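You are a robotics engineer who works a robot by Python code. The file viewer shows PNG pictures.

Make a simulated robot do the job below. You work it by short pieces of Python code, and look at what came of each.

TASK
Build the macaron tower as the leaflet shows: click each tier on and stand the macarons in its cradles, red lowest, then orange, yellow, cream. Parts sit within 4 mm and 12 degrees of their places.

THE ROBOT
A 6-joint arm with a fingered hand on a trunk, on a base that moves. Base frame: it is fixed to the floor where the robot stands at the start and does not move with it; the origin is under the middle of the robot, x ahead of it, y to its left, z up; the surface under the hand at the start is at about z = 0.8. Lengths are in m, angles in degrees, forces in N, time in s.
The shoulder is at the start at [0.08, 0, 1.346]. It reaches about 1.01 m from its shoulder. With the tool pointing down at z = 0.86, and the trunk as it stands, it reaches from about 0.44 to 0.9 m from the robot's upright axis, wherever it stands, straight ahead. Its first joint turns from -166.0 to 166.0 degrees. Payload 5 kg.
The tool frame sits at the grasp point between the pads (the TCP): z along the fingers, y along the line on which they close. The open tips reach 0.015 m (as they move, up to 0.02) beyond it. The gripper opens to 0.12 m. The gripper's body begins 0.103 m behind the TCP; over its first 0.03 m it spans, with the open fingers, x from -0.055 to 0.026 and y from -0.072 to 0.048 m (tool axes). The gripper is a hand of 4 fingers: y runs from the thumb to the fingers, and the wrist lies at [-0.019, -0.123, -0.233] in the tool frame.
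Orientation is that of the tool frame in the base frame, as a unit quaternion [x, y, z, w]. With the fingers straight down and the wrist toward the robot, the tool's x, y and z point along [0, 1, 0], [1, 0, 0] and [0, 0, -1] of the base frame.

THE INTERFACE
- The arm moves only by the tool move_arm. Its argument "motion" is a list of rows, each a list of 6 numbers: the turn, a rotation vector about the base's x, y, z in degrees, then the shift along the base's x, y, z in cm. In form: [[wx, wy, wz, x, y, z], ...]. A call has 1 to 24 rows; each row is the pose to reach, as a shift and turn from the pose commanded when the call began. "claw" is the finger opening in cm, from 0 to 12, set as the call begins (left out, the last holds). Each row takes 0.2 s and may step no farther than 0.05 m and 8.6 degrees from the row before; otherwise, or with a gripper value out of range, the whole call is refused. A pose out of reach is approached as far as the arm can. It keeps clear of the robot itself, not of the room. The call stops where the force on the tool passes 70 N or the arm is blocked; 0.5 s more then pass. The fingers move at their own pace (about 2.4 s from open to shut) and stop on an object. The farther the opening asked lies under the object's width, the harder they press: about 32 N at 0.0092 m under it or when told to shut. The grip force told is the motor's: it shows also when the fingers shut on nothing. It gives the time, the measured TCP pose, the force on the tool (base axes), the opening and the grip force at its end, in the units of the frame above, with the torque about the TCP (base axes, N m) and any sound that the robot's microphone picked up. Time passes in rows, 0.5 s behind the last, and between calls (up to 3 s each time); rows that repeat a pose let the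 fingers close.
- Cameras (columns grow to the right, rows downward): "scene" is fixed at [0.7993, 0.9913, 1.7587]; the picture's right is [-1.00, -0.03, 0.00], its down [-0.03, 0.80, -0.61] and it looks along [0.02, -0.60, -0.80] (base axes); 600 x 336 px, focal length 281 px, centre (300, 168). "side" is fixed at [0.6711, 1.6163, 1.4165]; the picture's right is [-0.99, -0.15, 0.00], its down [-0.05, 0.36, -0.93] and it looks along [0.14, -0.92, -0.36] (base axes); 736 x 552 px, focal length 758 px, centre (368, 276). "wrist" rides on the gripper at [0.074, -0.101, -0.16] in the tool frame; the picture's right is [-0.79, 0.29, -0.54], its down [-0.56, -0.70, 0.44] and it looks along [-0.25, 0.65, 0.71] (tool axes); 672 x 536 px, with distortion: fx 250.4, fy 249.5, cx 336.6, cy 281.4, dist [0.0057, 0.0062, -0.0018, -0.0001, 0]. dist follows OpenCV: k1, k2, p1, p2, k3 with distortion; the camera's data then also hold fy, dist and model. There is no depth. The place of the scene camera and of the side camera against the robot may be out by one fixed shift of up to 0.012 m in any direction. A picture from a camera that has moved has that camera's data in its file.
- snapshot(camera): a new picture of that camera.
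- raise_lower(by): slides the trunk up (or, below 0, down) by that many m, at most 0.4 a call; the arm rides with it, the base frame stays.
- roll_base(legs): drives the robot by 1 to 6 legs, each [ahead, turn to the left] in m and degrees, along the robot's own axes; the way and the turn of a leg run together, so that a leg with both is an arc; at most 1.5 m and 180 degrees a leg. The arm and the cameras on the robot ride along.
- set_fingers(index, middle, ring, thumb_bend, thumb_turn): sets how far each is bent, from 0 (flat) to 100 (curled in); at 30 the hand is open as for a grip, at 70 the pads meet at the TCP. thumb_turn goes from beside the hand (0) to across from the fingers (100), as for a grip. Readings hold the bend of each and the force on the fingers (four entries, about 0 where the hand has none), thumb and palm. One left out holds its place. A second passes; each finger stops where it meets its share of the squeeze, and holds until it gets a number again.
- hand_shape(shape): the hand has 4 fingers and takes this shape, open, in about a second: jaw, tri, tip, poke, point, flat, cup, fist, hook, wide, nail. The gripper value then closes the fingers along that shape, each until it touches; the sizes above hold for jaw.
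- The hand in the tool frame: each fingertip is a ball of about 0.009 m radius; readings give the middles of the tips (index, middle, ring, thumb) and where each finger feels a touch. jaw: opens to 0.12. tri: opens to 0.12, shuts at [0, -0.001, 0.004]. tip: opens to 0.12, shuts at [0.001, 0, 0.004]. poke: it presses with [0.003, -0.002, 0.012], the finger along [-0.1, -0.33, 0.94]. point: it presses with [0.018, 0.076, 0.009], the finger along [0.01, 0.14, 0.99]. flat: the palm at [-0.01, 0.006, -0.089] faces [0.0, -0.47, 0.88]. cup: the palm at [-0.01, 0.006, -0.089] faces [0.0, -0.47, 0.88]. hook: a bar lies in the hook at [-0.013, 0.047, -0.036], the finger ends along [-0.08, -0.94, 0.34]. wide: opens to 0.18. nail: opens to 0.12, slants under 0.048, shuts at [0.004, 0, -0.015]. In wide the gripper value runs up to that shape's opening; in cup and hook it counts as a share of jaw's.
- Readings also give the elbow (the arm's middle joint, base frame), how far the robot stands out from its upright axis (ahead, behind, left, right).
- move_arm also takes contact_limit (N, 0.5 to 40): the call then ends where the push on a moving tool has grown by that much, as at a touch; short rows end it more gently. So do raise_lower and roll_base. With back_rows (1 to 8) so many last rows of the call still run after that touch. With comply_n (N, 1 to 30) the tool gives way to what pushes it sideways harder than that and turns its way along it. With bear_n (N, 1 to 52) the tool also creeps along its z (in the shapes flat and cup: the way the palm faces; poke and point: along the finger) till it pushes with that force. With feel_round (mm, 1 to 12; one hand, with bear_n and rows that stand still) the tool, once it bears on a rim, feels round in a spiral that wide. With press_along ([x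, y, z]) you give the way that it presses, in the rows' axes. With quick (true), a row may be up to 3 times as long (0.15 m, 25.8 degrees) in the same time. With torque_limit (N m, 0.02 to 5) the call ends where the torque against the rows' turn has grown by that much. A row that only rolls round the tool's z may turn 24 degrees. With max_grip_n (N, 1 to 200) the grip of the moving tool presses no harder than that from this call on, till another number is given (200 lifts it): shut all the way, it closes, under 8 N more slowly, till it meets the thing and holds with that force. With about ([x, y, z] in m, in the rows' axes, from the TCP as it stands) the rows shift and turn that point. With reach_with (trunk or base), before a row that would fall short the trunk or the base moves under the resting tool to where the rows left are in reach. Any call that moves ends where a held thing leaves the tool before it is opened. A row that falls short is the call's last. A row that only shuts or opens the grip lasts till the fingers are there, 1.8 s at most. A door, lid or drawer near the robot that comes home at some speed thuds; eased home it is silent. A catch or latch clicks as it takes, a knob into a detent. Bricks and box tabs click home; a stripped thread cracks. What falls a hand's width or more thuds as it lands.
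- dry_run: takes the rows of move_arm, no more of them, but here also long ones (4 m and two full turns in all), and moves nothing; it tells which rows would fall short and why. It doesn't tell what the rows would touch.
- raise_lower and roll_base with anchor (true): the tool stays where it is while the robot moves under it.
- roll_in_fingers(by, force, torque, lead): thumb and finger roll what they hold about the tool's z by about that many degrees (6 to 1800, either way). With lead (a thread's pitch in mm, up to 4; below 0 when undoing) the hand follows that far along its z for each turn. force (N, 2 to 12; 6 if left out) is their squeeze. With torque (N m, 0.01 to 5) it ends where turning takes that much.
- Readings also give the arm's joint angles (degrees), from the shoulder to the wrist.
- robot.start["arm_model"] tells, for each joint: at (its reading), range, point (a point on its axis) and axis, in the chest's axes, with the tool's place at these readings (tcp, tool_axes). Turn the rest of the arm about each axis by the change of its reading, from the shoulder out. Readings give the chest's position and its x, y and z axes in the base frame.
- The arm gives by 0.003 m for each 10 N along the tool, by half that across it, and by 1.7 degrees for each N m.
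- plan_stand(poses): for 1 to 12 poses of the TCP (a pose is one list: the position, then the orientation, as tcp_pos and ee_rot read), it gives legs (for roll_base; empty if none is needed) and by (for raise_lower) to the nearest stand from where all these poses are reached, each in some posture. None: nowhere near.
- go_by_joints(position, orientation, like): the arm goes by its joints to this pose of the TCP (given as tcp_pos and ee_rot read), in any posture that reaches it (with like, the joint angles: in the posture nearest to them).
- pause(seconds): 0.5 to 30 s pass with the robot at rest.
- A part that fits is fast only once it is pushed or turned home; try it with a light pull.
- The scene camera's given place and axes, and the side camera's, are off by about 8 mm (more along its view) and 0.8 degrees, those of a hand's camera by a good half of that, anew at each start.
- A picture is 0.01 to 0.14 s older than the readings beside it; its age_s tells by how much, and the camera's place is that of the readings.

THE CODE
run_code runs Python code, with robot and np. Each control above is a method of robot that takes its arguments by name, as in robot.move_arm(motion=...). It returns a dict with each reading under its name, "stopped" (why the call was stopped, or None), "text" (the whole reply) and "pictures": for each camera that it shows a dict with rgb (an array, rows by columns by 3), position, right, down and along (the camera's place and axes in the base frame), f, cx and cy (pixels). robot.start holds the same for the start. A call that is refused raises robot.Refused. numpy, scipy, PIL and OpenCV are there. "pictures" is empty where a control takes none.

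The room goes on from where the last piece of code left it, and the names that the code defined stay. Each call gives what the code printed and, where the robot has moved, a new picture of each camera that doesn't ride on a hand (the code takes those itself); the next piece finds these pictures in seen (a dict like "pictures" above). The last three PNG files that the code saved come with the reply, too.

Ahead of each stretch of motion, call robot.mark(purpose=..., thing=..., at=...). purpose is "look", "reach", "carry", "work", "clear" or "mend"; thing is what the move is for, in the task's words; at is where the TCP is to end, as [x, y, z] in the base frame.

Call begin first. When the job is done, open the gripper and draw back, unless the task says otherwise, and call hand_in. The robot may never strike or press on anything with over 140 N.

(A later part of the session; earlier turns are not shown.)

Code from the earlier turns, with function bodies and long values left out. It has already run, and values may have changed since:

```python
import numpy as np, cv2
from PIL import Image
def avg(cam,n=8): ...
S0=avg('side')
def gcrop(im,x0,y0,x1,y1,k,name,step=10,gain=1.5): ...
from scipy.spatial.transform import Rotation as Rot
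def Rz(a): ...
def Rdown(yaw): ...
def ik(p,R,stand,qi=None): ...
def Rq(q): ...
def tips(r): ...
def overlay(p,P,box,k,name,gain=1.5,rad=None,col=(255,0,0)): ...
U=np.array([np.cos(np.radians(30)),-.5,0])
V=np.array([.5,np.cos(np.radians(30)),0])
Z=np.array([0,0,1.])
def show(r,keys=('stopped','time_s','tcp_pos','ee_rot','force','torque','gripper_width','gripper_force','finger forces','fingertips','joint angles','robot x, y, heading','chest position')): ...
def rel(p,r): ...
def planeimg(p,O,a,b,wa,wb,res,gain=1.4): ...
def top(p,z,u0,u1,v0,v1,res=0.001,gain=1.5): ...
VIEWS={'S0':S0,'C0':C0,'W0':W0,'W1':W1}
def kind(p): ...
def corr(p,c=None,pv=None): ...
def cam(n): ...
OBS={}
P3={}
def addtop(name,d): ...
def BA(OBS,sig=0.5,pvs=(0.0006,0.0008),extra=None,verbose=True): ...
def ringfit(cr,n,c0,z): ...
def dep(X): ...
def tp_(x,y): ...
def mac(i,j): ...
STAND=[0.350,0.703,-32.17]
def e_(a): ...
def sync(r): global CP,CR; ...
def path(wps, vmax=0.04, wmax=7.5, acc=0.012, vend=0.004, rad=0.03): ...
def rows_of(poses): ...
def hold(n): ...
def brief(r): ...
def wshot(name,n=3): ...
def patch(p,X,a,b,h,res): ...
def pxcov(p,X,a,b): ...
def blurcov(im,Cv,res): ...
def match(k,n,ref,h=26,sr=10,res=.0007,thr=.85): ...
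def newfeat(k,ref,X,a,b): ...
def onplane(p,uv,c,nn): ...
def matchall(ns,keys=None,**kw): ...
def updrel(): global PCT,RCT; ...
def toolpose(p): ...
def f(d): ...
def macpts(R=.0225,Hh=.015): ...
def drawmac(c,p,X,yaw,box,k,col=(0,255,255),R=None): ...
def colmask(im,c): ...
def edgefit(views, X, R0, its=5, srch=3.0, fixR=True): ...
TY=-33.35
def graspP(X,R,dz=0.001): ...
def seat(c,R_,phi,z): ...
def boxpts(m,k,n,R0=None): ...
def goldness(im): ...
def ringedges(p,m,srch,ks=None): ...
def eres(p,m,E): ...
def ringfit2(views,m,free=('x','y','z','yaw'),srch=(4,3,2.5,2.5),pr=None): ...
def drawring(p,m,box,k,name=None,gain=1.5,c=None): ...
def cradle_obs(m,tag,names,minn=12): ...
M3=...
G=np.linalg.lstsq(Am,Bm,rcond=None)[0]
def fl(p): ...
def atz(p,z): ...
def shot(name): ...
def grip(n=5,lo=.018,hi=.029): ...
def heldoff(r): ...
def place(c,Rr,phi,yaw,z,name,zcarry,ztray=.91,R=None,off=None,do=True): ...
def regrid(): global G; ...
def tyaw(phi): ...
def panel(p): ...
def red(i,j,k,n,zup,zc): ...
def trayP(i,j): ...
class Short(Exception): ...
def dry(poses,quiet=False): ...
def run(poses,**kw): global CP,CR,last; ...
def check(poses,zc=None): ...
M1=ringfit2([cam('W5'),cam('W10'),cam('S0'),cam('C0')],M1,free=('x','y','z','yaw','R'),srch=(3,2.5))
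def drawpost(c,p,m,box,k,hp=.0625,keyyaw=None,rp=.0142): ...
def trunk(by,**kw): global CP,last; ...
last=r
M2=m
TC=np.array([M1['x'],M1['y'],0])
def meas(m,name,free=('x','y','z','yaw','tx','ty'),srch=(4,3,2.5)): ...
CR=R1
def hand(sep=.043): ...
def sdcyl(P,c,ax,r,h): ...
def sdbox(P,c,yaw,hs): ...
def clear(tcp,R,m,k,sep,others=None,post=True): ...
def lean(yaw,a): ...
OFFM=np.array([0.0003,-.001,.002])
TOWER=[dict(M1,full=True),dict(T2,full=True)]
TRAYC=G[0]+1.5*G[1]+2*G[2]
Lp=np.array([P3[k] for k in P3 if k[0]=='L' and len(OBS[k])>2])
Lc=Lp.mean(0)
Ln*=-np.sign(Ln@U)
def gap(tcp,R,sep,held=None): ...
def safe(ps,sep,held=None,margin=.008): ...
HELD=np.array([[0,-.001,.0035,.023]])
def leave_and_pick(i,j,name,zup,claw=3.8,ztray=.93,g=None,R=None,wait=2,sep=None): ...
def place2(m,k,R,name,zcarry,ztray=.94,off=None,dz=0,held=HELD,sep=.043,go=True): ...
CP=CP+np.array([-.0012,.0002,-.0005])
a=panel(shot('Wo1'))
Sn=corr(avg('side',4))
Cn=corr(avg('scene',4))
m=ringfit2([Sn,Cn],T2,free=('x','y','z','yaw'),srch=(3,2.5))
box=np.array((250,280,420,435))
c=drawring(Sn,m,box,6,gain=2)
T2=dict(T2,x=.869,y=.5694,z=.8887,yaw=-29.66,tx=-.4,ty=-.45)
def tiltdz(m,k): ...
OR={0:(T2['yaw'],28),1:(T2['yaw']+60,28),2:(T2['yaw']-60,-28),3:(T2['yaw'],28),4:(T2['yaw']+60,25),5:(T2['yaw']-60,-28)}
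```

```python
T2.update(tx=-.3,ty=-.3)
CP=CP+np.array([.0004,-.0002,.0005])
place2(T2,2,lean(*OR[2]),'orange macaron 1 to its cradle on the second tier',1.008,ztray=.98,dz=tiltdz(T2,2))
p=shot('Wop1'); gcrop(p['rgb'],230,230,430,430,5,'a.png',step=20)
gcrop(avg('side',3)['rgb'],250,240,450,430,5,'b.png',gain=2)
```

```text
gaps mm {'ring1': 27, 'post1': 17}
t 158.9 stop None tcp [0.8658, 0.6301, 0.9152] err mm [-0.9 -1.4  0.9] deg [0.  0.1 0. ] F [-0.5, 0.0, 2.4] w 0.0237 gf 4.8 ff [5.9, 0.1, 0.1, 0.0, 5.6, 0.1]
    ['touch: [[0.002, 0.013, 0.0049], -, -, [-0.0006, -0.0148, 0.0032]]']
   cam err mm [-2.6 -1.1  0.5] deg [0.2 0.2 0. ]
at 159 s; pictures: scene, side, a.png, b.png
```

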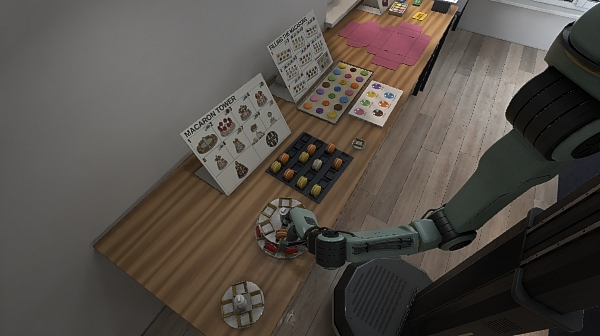

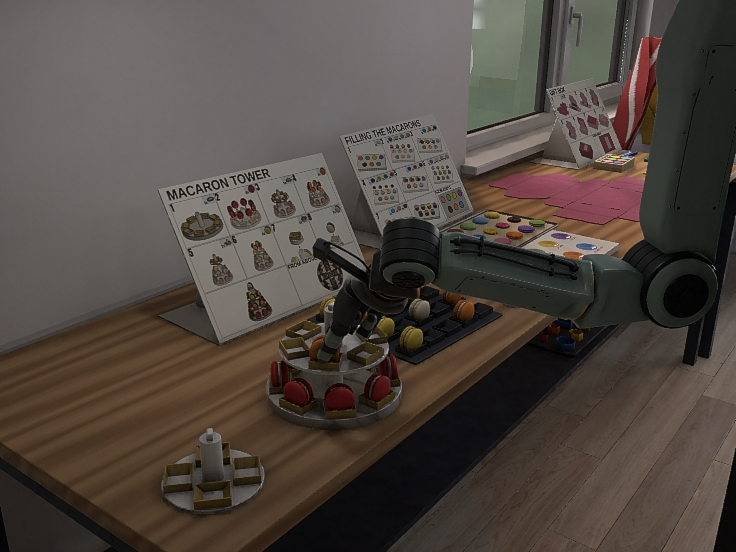

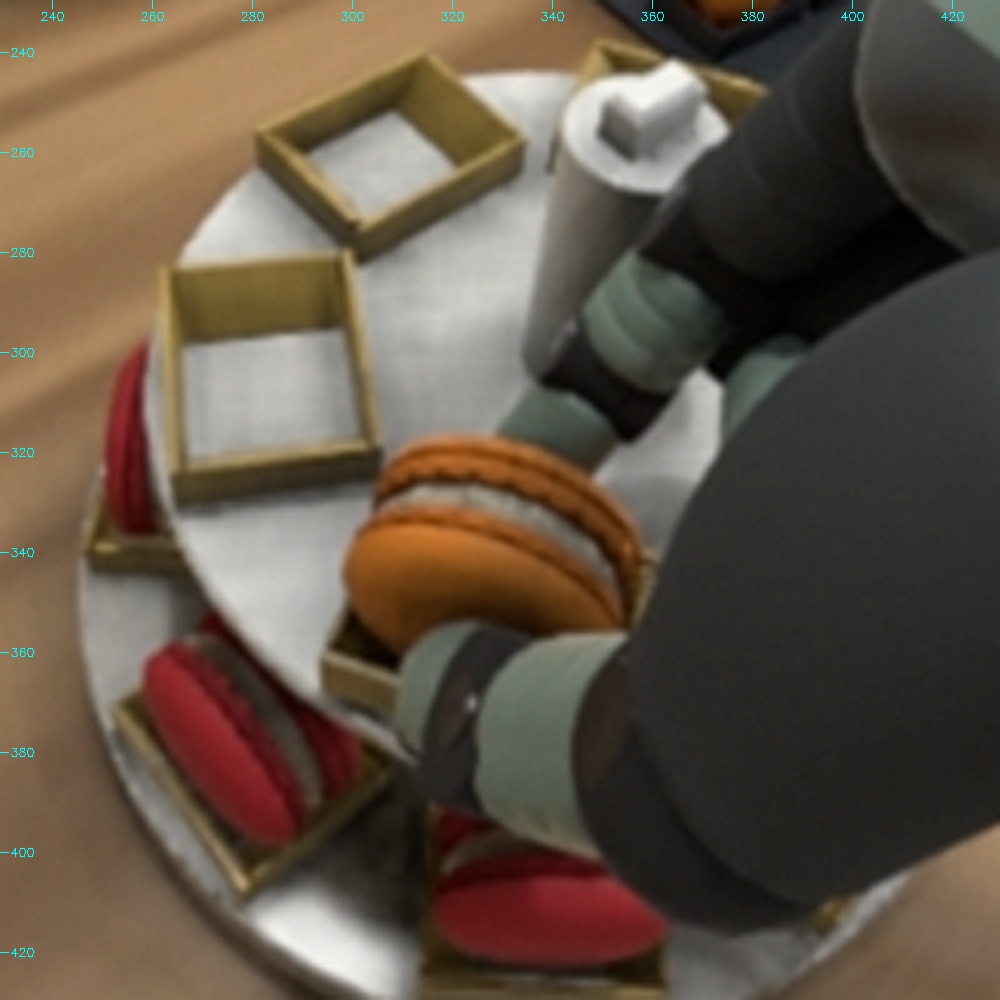

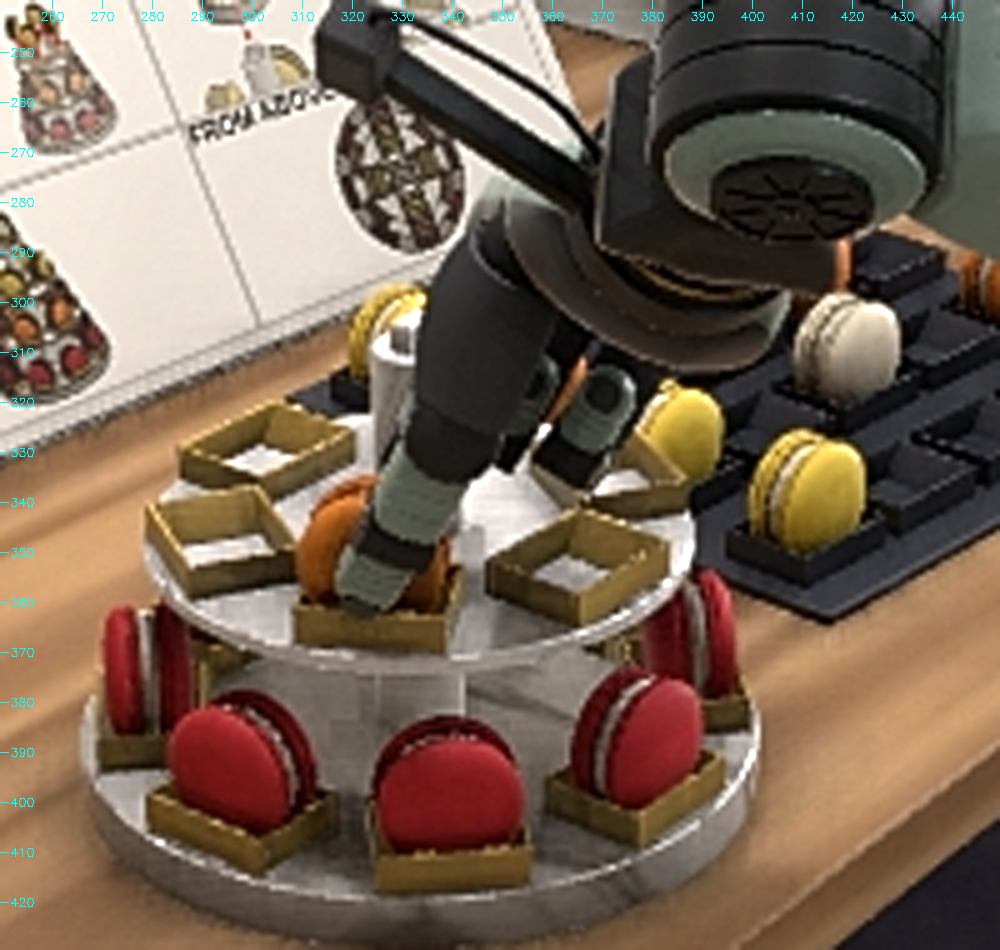

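```python
def orange(i,j,k,n,zup,zt1,zc,zt2):
    leave_and_pick(i,j,'orange macaron %d'%n,zup,ztray=zt1)
    grip(); a=panel(shot('Wog%d'%n))
    place2(T2,k,lean(*OR[k]),'orange macaron %d to its cradle on the second tier'%n,zc,ztray=zt2,dz=tiltdz(T2,k)+.0003)
    b=panel(shot('Wop%d'%n))
    if np.linalg.norm(last['force'])>5: raise Exception('force')
    return np.hstack([a,b])
ims=[orange(0,3,5,2,1.0,.97,.985,.955)]; Image.fromarray(np.vstack(ims)).save('a.png')
ims.append(orange(2,0,1,3,.98,.94,1.008,.985)); Image.fromarray(np.vstack(ims)).save('a.png')
gcrop(avg('side',3)['rgb'],250,240,450,430,5,'b.png',gain=2)
```

```text
gaps mm {'ring1': 37, 'post1': 18}
t 164.8 stop None tcp [0.6697, 0.2738, 0.8355] err mm [-1.4 -1.4  0. ] deg [ 0.   0.  -0.1] F [-0.1, 0.2, 0.0] w 0.0379 gf 0.0 ff [0.0, 0.1, 0.0, 0.1, 0.1, 0.0]
t 166.1 stop None tcp [0.6697, 0.274, 0.8357] err mm [-1.4 -1.2  0.2] deg [-0.1 -0.1 -0.1] F [0.6, 0.3, -0.1] w 0.0229 gf 5.4 ff [5.0, 0.1, 0.0, 0.0, 4.9, 0.0]
    ['mean force: [0.14, -0.05, 0.01]', 'touch: [[0.0024, 0.0121, 0.0049], -, -, [-0.0002, -0.0148, 0.0032]]']
   cam err mm [-0.7 -0.4 -0.6] deg [-0.1 -0.1 -0. ]
   gaps mm {'ring1': 5, 'post1': 21}
Traceback (most recent call last):
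  File "code45", line 9, in <module>
    ims=[orange(0,3,5,2,1.0,.97,.985,.955)]; Image.fromarray(np.vstack(ims)).save('a.png')
         ~~~~~~^^^^^^^^^^^^^^^^^^^^^^^^^^^
  File "code45", line 5, in orange
    place2(T2,k,lean(*OR[k]),'orange macaron %d to its cradle on the second tier'%n,zc,ztray=zt2,dz=tiltdz(T2,k)+.0003)
    ~~~~~~^^^^^^^^^^^^^^^^^^^^^^^^^^^^^^^^^^^^^^^^^^^^^^^^^^^^^^^^^^^^^^^^^^^^^^^^^^^^^^^^^^^^^^^^^^^^^^^^^^^^^^^^^^^^^
  File "code42", line 39, in place2
    if not (safe(ps,sep,held) and check(ps)): raise Exception('plan')
                                              ^^^^^^^^^^^^^^^^^^^^^^^
Exception: plan
at 166 s; pictures: scene, side
```

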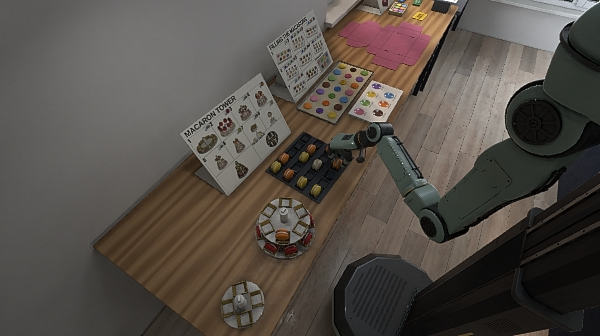

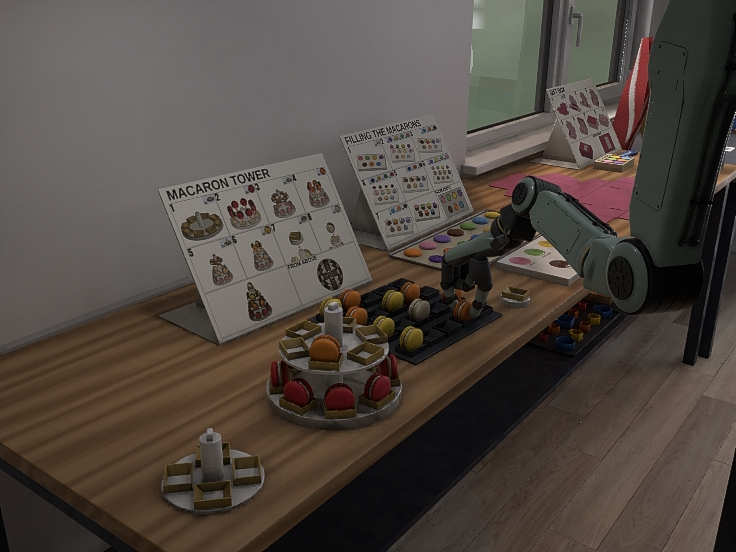

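```python
import io,contextlib
def arc(end,R,z1,z2,sep,held,pre=0,vend=.004,margin=.011,towerend=True):
    for dz in np.arange(0,.06,.005):
        for dl in (0,.015,.03):
            a,b=(z1+dz+dl,z2+dz) if towerend else (z1+dz,z2+dz+dl)
            ps=hold(pre)+path([(atz(CP,a),None),(atz(end,b),R),(end,None)],vend=vend)
            with contextlib.redirect_stdout(io.StringIO()): ok=safe(ps,sep,held,margin)
            if ok: print('   arc',round(a,3),round(b,3),len(ps)); return ps
    raise Exception('no arc')
def leave_and_pick(i,j,name,zup,claw=3.8,ztray=.93,g=None,R=None,wait=2,sep=None):
    g=trayP(i,j) if g is None else g; R=Rdown(TY) if R is None else R
    ps=arc(g,R,zup,ztray,sep or claw/100+.0155,None,pre=wait,towerend=False)
    if not check(ps): raise Exception('plan')
    robot.mark(purpose='reach',thing=name,at=fl(g))
    r=run(ps,claw=claw); brief(r)
    if r['stopped']: raise Exception('stopped')
    return r
def place2(m,k,R,name,zcarry,ztray=.94,off=None,dz=0,held=HELD,sep=.043,go=True):
    if off is None: off=heldoff(last)+[0,0,.0035]
    sp=seat(np.array([m['x'],m['y'],0]),m['R'],m['yaw']+360/m['n']*k,m['z']+.023+dz)-R@off
    ps=arc(sp,R,ztray,zcarry,sep,held,vend=.002); ps=ps+[ps[-1]]
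    if not check(ps): raise Exception('plan')
    if not go: return ps
    robot.mark(purpose='carry',thing=name,at=fl(sp))
    r=run(ps); brief(r)
    if r['stopped']: raise Exception('stopped')
    return r
CP=CP+np.array([-.0008,-.0005,0])
place2(T2,5,lean(*OR[5]),'orange macaron 2 to its cradle on the second tier',.985,ztray=.955,dz=tiltdz(T2,5)+.0003)
ims=[np.hstack([panel(VIEWS['Wog2']),panel(shot('Wop2'))])]; Image.fromarray(np.vstack(ims)).save('a.png')
assert np.linalg.norm(last['force'])<5
ims.append(orange(2,0,1,3,.98,.94,.995,.975)); Image.fromarray(np.vstack(ims)).save('a.png')
gcrop(avg('side',3)['rgb'],250,240,450,430,5,'b.png',gain=2)
```

```text
arc 0.97 0.985 18
t 170.1 stop None tcp [0.8673, 0.5046, 0.9153] err mm [-0.2  0.5  0. ] deg [ 0.1 -0.   0.4] F [-0.2, 0.6, 0.5] w 0.0221 gf 5.2 ff [5.1, 0.0, 0.1, 0.0, 4.9, 0.1]
    ['touch: [[0.0018, 0.013, 0.0048], -, -, [0.0013, -0.0152, 0.0035]]']
   cam err mm [-1.2 -0.1  0. ] deg [0.  0.1 0.3]
   arc 0.98 0.97 19
t 175.2 stop None tcp [0.8703, 0.3378, 0.8347] err mm [-0.5  0.2 -0.8] deg [0.2 0.1 0.2] F [0.0, 0.5, -1.1] w 0.0352 gf 0.1 ff [0.0, 0.0, 0.1, 0.0, 0.0, 0.0]
t 176.7 stop None tcp [0.8702, 0.3378, 0.8352] err mm [-0.6  0.2 -0.3] deg [0.1 0.1 0.2] F [-0.2, -0.6, 1.0] w 0.0232 gf 5.3 ff [5.2, 0.0, 0.0, 0.0, 5.2, 0.1]
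    ['mean force: [0.12, 0.09, 0.04]', 'touch: [[0.0017, 0.0125, 0.0048], -, -, [0.0002, -0.0161, 0.0024]]']
   cam err mm [ 1.1  0.  -1.2] deg [ 0.1 -0.   0. ]
   arc 0.975 0.995 19
t 180.9 stop None tcp [0.9248, 0.6044, 0.9148] err mm [ 0.1  0.8 -0.6] deg [ 0.  -0.1 -0.2] F [-0.2, -1.4, -0.5] w 0.0232 gf 5.4 ff [5.0, 0.0, 0.1, 0.0, 5.1, 0.0]
    ['touch: [[0.001, 0.0118, 0.0052], -, -, [-0.0003, -0.0156, 0.0026]]']
   cam err mm [ 0.3 -0.1 -0.5] deg [ 0.1  0.1 -0.2]
at 181 s; pictures: scene, side, a.png, b.png
```

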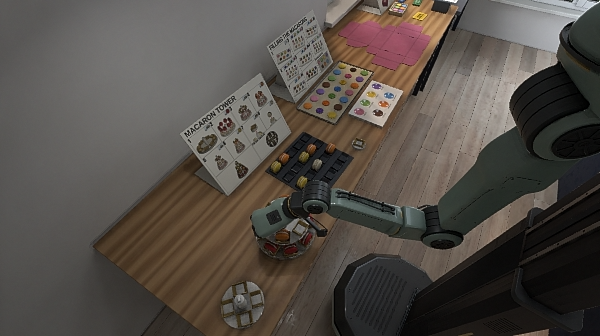

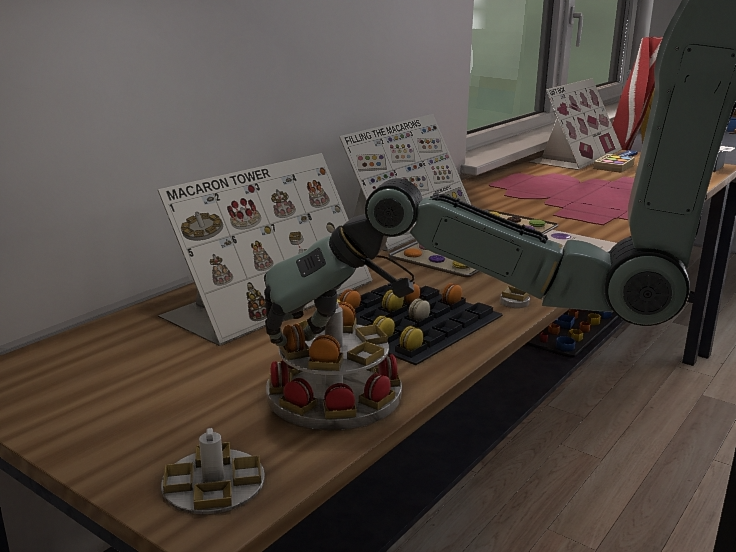

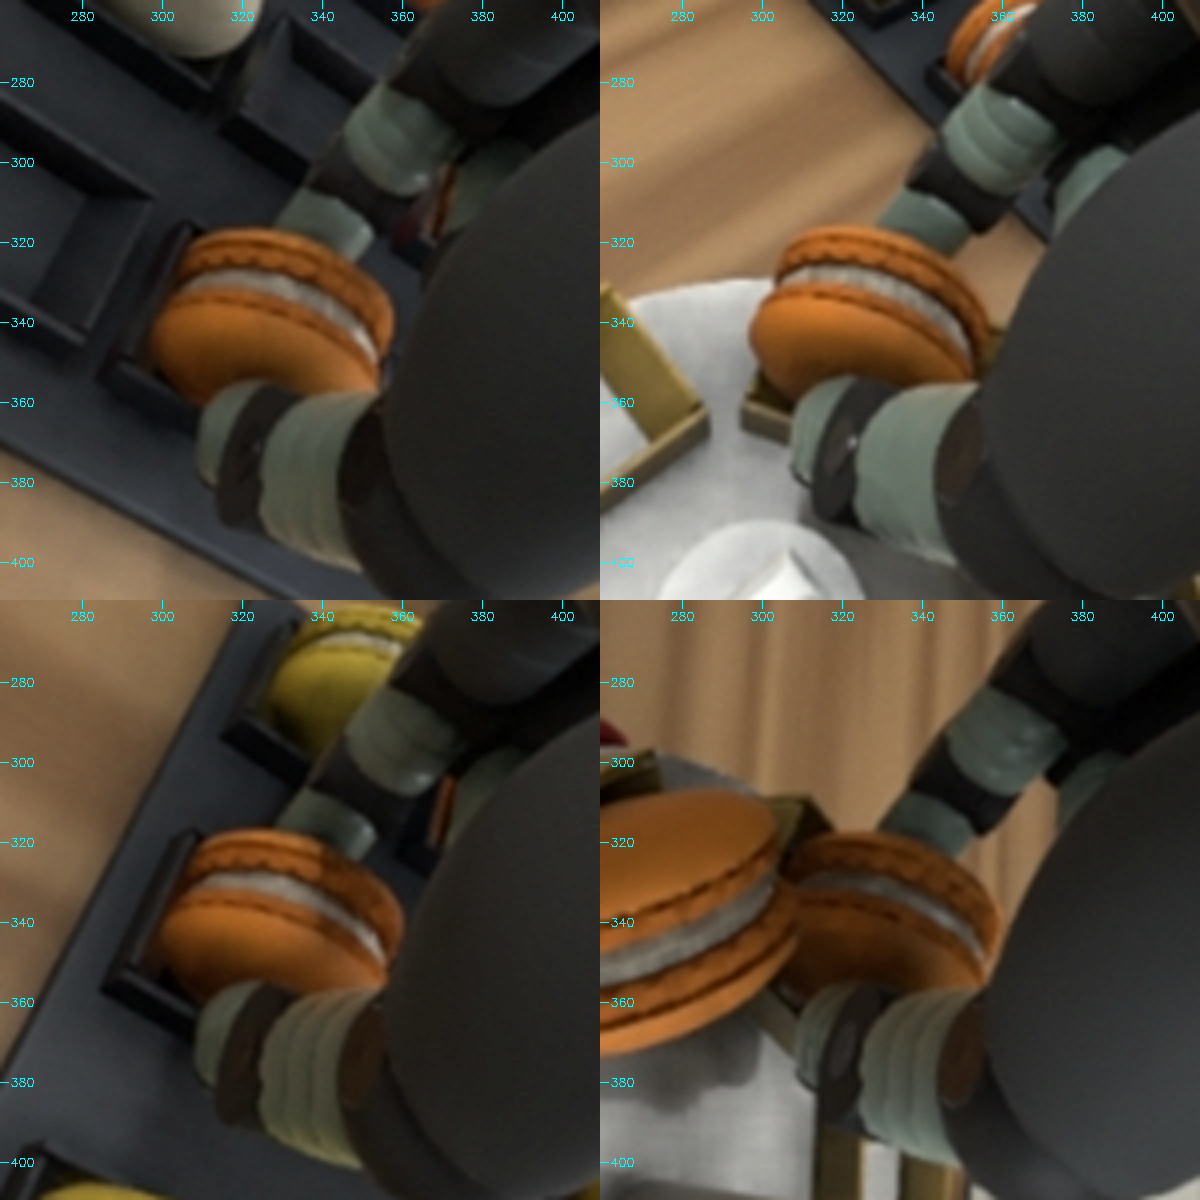

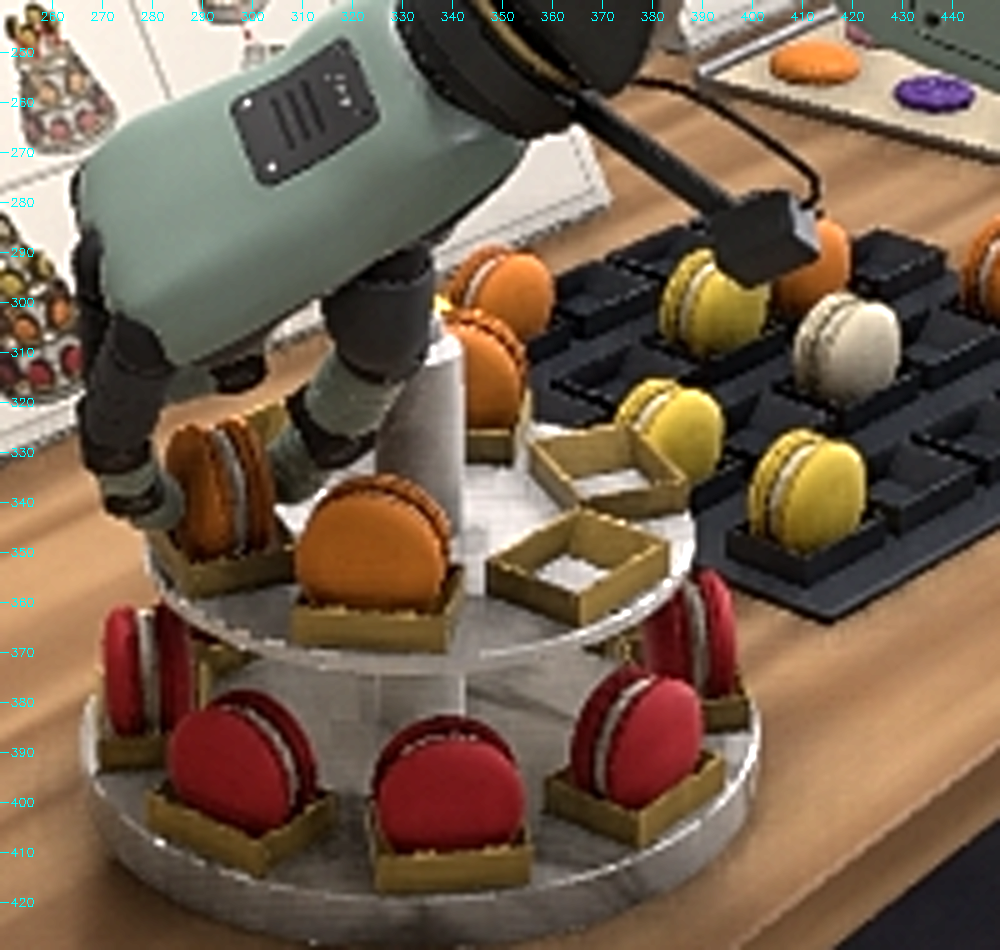

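```python
ims=[orange(3,1,0,4,.99,.95,.985,.965)]; Image.fromarray(np.vstack(ims)).save('a.png')
ims.append(orange(2,3,3,5,.98,.94,.995,.97)); Image.fromarray(np.vstack(ims)).save('a.png')
gcrop(avg('side',3)['rgb'],250,240,450,430,5,'b.png',gain=2)
```

```text
arc 0.99 0.95 20
t 186.4 stop None tcp [0.8963, 0.2545, 0.834] err mm [-0.1 -1.9 -1.5] deg [-0.  -0.2  0.1] F [-0.4, 0.3, 0.2] w 0.0371 gf 0.1 ff [0.0, 0.1, 0.1, 0.0, 0.0, 0.1]
t 187.7 stop None tcp [0.8966, 0.2547, 0.8339] err mm [ 0.2 -1.7 -1.6] deg [-0.  -0.2  0.1] F [-1.1, -0.1, -1.0] w 0.0224 gf 5.0 ff [5.3, 0.0, 0.1, 0.0, 5.4, 0.0]
    ['mean force: [-0.09, -0.22, 0.44]', 'touch: [[0.0008, 0.0135, 0.0051], -, -, [-0.0006, -0.0144, 0.0041]]']
   cam err mm [ 0.8 -1.  -1.2] deg [-0.1 -0.1  0.1]
   arc 0.995 0.985 17
t 191.7 stop None tcp [0.9282, 0.5389, 0.9153] err mm [ 2.2  0.4 -0.4] deg [-0.1 -0.2 -0.2] F [-0.4, -0.1, 0.4] w 0.0223 gf 5.2 ff [5.3, 0.0, 0.1, 0.0, 5.4, 0.1]
    ['touch: [[0.0018, 0.0146, 0.0057], -, -, [0.0005, -0.0136, 0.004]]']
   cam err mm [ 1.2  0.2 -0.3] deg [-0.  -0.3 -0.2]
   arc 0.985 0.96 20
t 197.2 stop None tcp [0.7831, 0.2012, 0.8348] err mm [ 1.4 -1.5 -0.7] deg [-0.   0.3 -0. ] F [0.0, -0.6, 0.4] w 0.0346 gf 0.1 ff [0.0, 0.1, 0.0, 0.0, 0.0, 0.0]
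t 198.8 stop None tcp [0.7831, 0.2015, 0.8349] err mm [ 1.4 -1.2 -0.6] deg [-0.3  0.2  0.1] F [-0.2, 0.1, 0.1] w 0.0193 gf 4.8 ff [6.3, 0.0, 0.0, 0.0, 6.4, 0.1]
    ['mean force: [-0.07, 0.0, 0.21]', 'touch: [[0.0007, 0.0127, 0.0056], -, -, [0.0001, -0.0154, 0.0038]]']
   cam err mm [ 0.9  0.3 -1. ] deg [-0.2  0.2  0. ]
   arc 0.97 0.995 19
t 202.9 stop None tcp [0.815, 0.6022, 0.9184] err mm [-0.5  0.8  3.6] deg [-0.  -0.3 -0. ] F [1.0, 1.0, 4.6] w 0.0193 gf 5.0 ff [6.6, 0.0, 0.0, 0.0, 6.8, 0.0]
    ['touch: [[0.001, 0.013, 0.0054], -, -, [0.0, -0.0154, 0.0035]]']
   cam err mm [-0.2 -0.1  2.7] deg [-0.  -0.3  0.1]
at 203 s; pictures: scene, side, a.png, b.png
```

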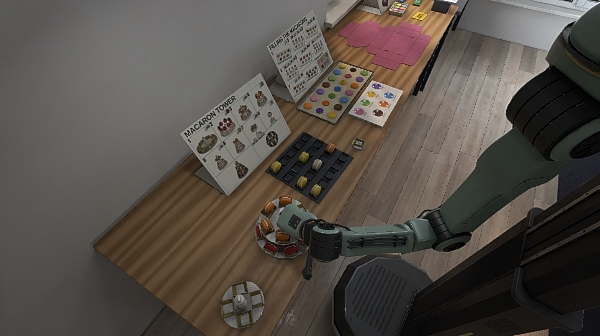

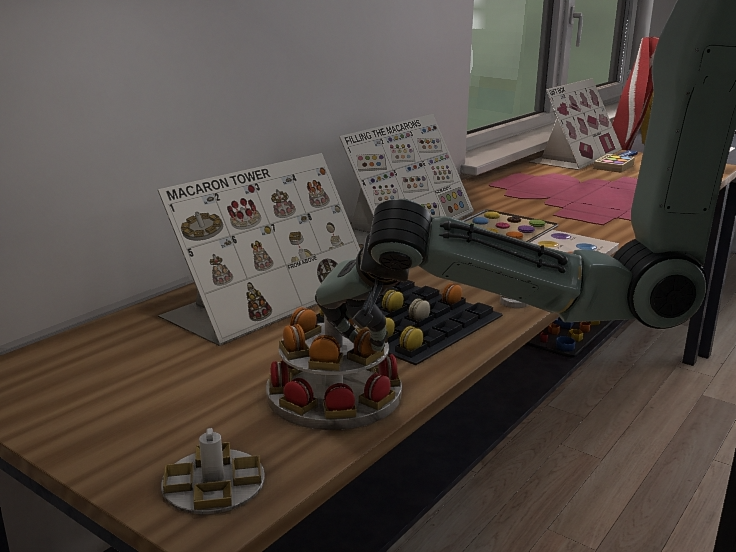

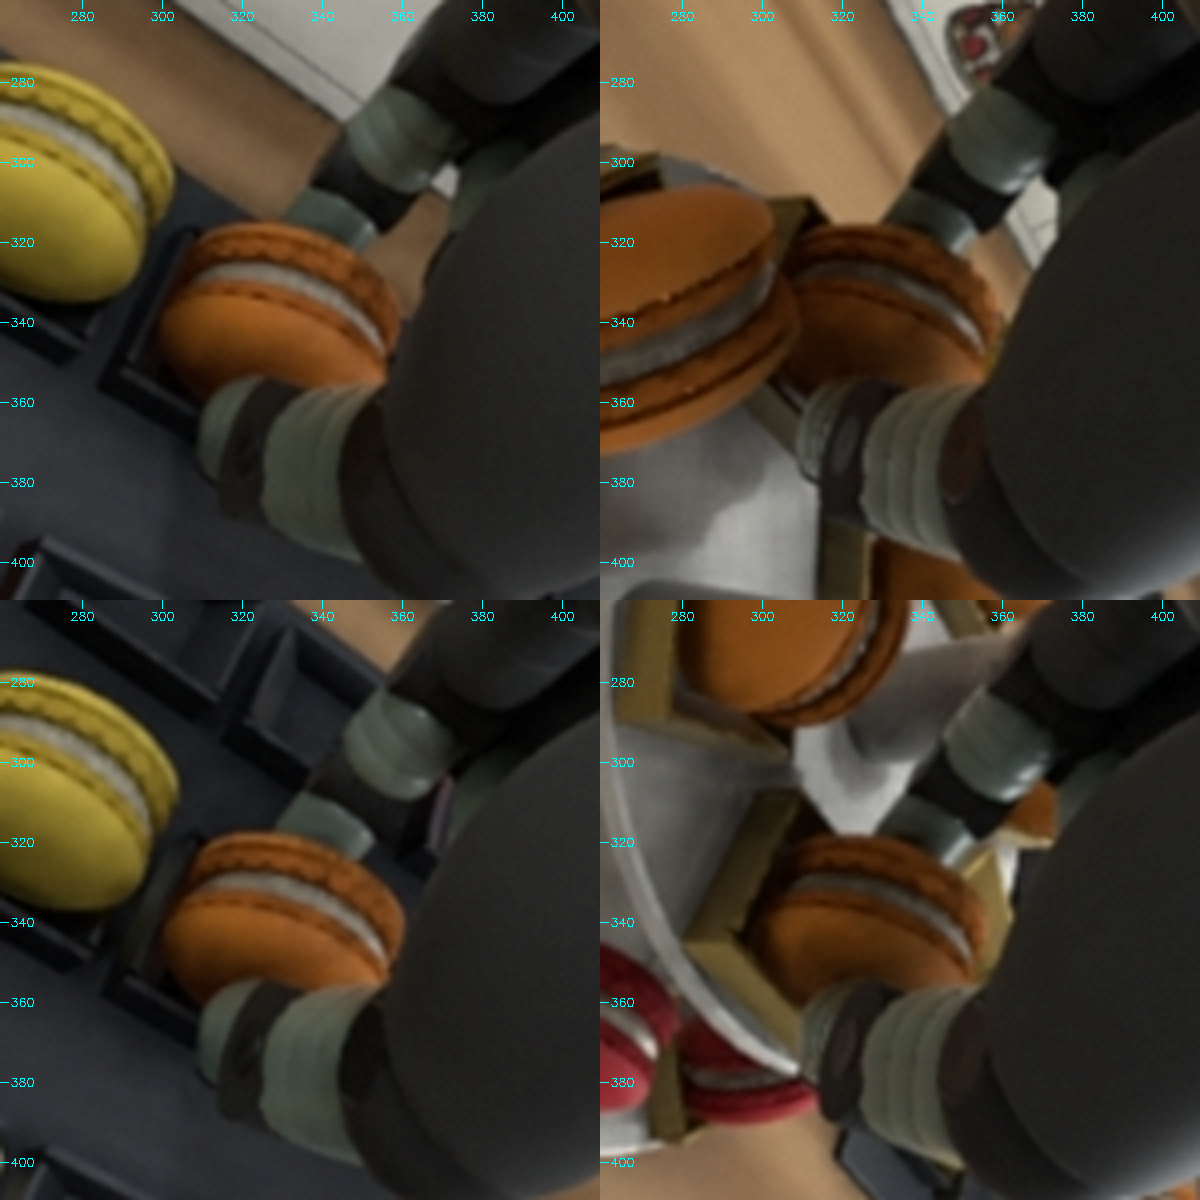

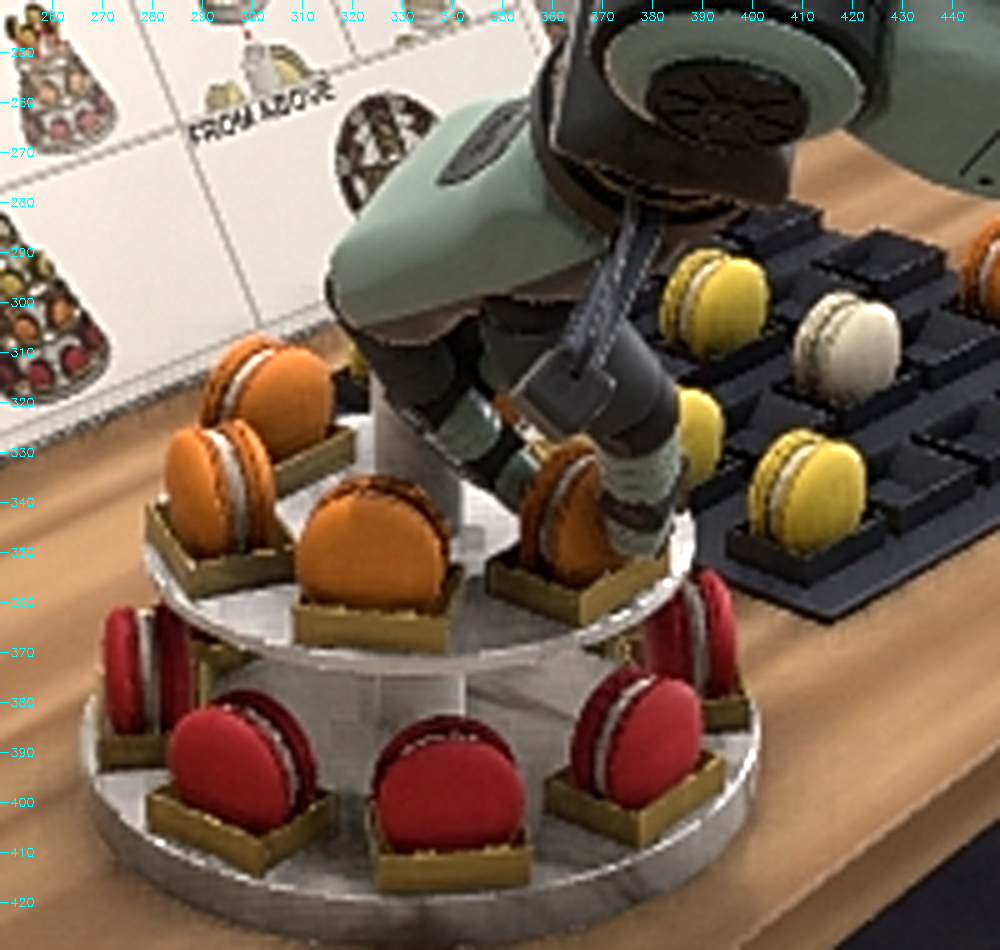

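```python
Sn=corr(avg('side',4)); box=np.array((270,295,400,380)); c=gcrop(Sn['rgb'],*box,9,None,gain=2.2)
def mseat(m,k): return seat(np.array([m['x'],m['y'],0]),m['R'],m['yaw']+360/m['n']*k,m['z']+.0235+tiltdz(m,k))
for k in (0,1,2,3): drawmac(c,Sn,mseat(T2,k),T2['yaw']+60*k,box,9)
Image.fromarray(c).save('a.png')
box=np.array((260,270,400,400)); c=gcrop(VIEWS['Wop5']['rgb'],*box,7,None,gain=2.); drawmac(c,cam('Wop5'),mseat(T2,3),T2['yaw'],box,7); drawring(cam('Wop5'),T2,box,7,c=c); Image.fromarray(c).save('b.png')
print(robot.snapshot(camera='wrist')['text'])
```

```text
taken
at 203 s; pictures: a.png, b.png
```

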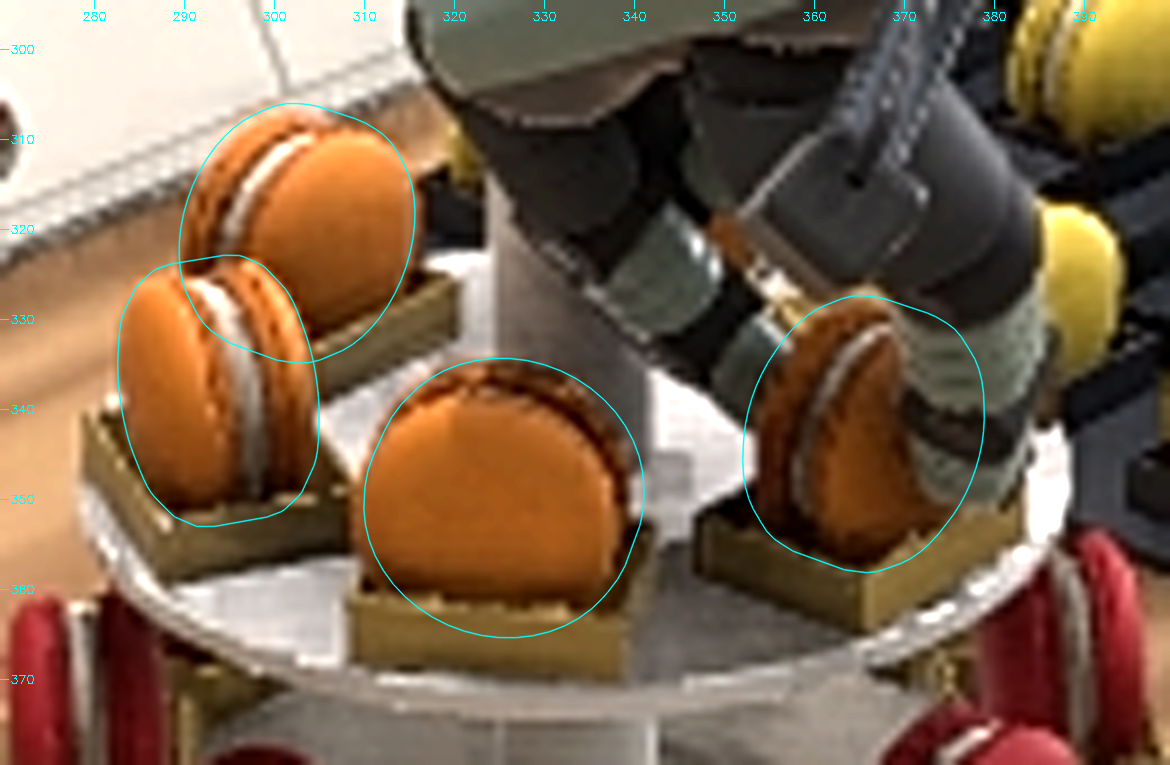

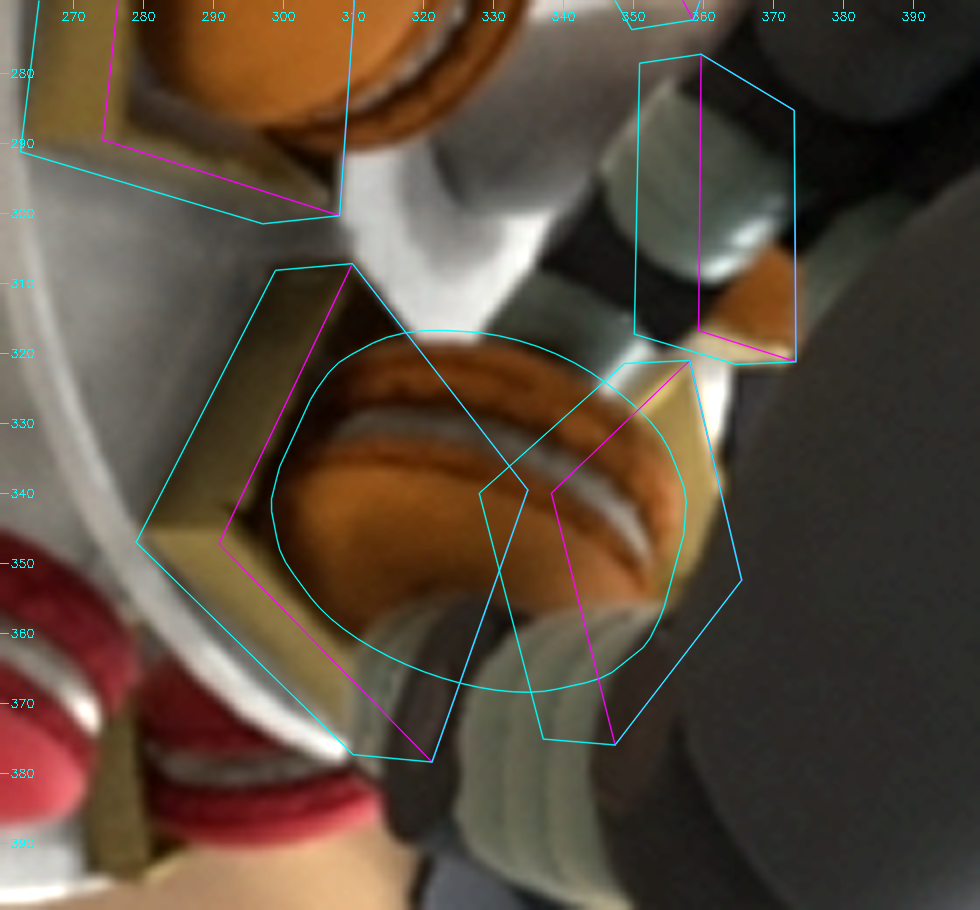

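```python
ims=[orange(1,4,4,6,.985,.95,.985,.96)]; Image.fromarray(np.vstack(ims)).save('a.png')
gcrop(avg('side',3)['rgb'],250,240,450,430,5,'b.png',gain=2)
```

```text
arc 0.985 0.95 21
t 209.3 stop None tcp [0.6974, 0.1923, 0.8362] err mm [ 0.7 -1.6  0.7] deg [ 0.1  0.1 -0.1] F [0.4, -0.3, -0.2] w 0.0379 gf 0.1 ff [0.0, 0.1, 0.1, 0.1, 0.0, 0.0]
t 210.8 stop None tcp [0.6974, 0.1924, 0.8363] err mm [ 0.7 -1.5  0.8] deg [ 0.   0.2 -0.1] F [0.0, 0.4, -0.2] w 0.0246 gf 4.9 ff [4.6, 0.0, 0.0, 0.1, 4.6, 0.0]
    ['mean force: [0.12, 0.03, 0.26]', 'touch: [[0.0024, 0.0139, 0.0052], -, -, [-0.0004, -0.0141, 0.0036]]']
   cam err mm [ 0.8 -1.1  0.7] deg [ 0.   0.1 -0. ]
   arc 0.975 0.985 19
t 215.0 stop None tcp [0.8148, 0.5403, 0.9171] err mm [0.7 1.6 1.9] deg [-0.  -0.1  0.1] F [-2.0, 1.6, 5.2] w 0.0246 gf 5.0 ff [3.9, 0.0, 0.1, 0.0, 4.7, 0.1]
    ['touch: [[0.002, 0.0124, 0.0042], -, -, [0.0006, -0.0163, 0.0024]]']
   cam err mm [1.6 2.6 2.6] deg [-0.1 -0.1  0.2]
Traceback (most recent call last):
  File "code49", line 2, in <module>
    ims=[orange(1,4,4,6,.985,.95,.985,.96)]; Image.fromarray(np.vstack(ims)).save('a.png')
         ~~~~~~^^^^^^^^^^^^^^^^^^^^^^^^^^^
  File "code45", line 7, in orange
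    if np.linalg.norm(last['force'])>5: raise Exception('force')
                                        ^^^^^^^^^^^^^^^^^^^^^^^^
Exception: force
at 215 s; pictures: scene, side
```

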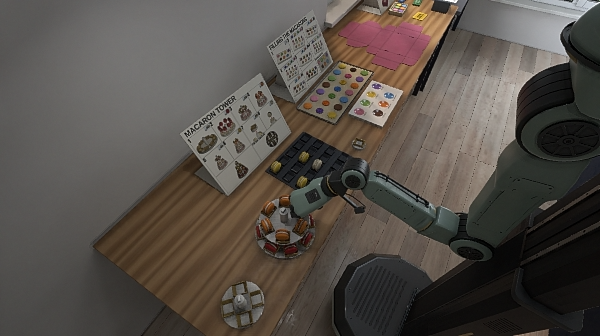

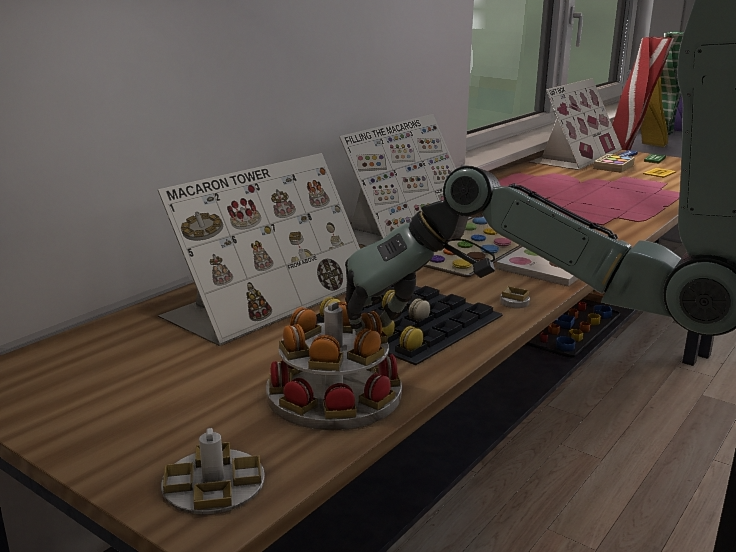

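```python
Sn=corr(avg('side',4)); box=np.array((270,285,410,380)); c=gcrop(Sn['rgb'],*box,9,None,gain=2.2)
for k in range(5): drawmac(c,Sn,mseat(T2,k),T2['yaw']+60*k,box,9)
Image.fromarray(c).save('a.png')
box=np.array((260,270,400,400)); c=gcrop(VIEWS['Wop6']['rgb'],*box,7,None,gain=2.); drawmac(c,cam('Wop6'),mseat(T2,4),T2['yaw']+60,box,7); drawring(cam('Wop6'),T2,box,7,c=c); Image.fromarray(c).save('b.png')
M3=ringfit2([cam('W5'),cam('S0'),cam('C0')],M3,free=('x','y','z','yaw','R'))
box=np.array((185,420,235,490)); c=gcrop(S0['rgb'],*box,12,None,gain=1.7); drawpost(c,cam('S0'),M3,box,12,keyyaw=M3['yaw']+90); Image.fromarray(c).save('c.png')
g3=np.array([M3['x'],M3['y'],.862])
for y in (0,15,30,40):
    print(y,[ (np.round(q[[1,3,5]]),round(e,3)) for q,e in (ik(g3,Rdown(y),STAND+[1.467]),ik(atz(g3,1.04),Rdown(y),STAND+[1.467]),ik(atz(TC,1.045),Rdown(y-48),STAND+[1.467]),ik(atz(TC,1.01),Rdown(y-48),STAND+[1.467]),ik(atz(TC,1.045),Rdown(y-48),STAND+[1.53]))])
```

```text
{'x': 0.9864, 'y': 0.8203, 'z': 0.8087, 'yaw': 18.4017, 'R': 0.0445} [87, 167, 73] [0.3, 0.35, 0.34]
0 [(array([ 12.,  87., -64.]), np.float64(0.0)), (array([ 20., 108., -92.]), np.float64(0.0)), (array([   7.,  128., -105.]), np.float64(0.0)), (array([   4.,  125., -100.]), np.float64(0.0)), (array([  1., 122., -95.]), np.float64(0.0))]
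15 [(array([ 13.,  87., -62.]), np.float64(0.0)), (array([ 20., 108., -90.]), np.float64(0.0)), (array([   5.,  130., -101.]), np.float64(0.0)), (array([  2., 127., -94.]), np.float64(0.0)), (array([ -0., 124., -89.]), np.float64(0.0))]
30 [(array([ 14.,  85., -64.]), np.float64(0.0)), (array([ 21., 105., -91.]), np.float64(0.0)), (array([  4., 131., -98.]), np.float64(0.0)), (array([  1., 128., -92.]), np.float64(0.0)), (array([ -1., 125., -87.]), np.float64(0.0))]
40 [(array([ 16.,  82., -67.]), np.float64(0.0)), (array([ 23., 103., -93.]), np.float64(0.0)), (array([  5., 130., -98.]), np.float64(0.0)), (array([  2., 127., -92.]), np.float64(0.0)), (array([ -1., 124., -87.]), np.float64(0.0))]
at 215 s; pictures: a.png, b.png, c.png
```

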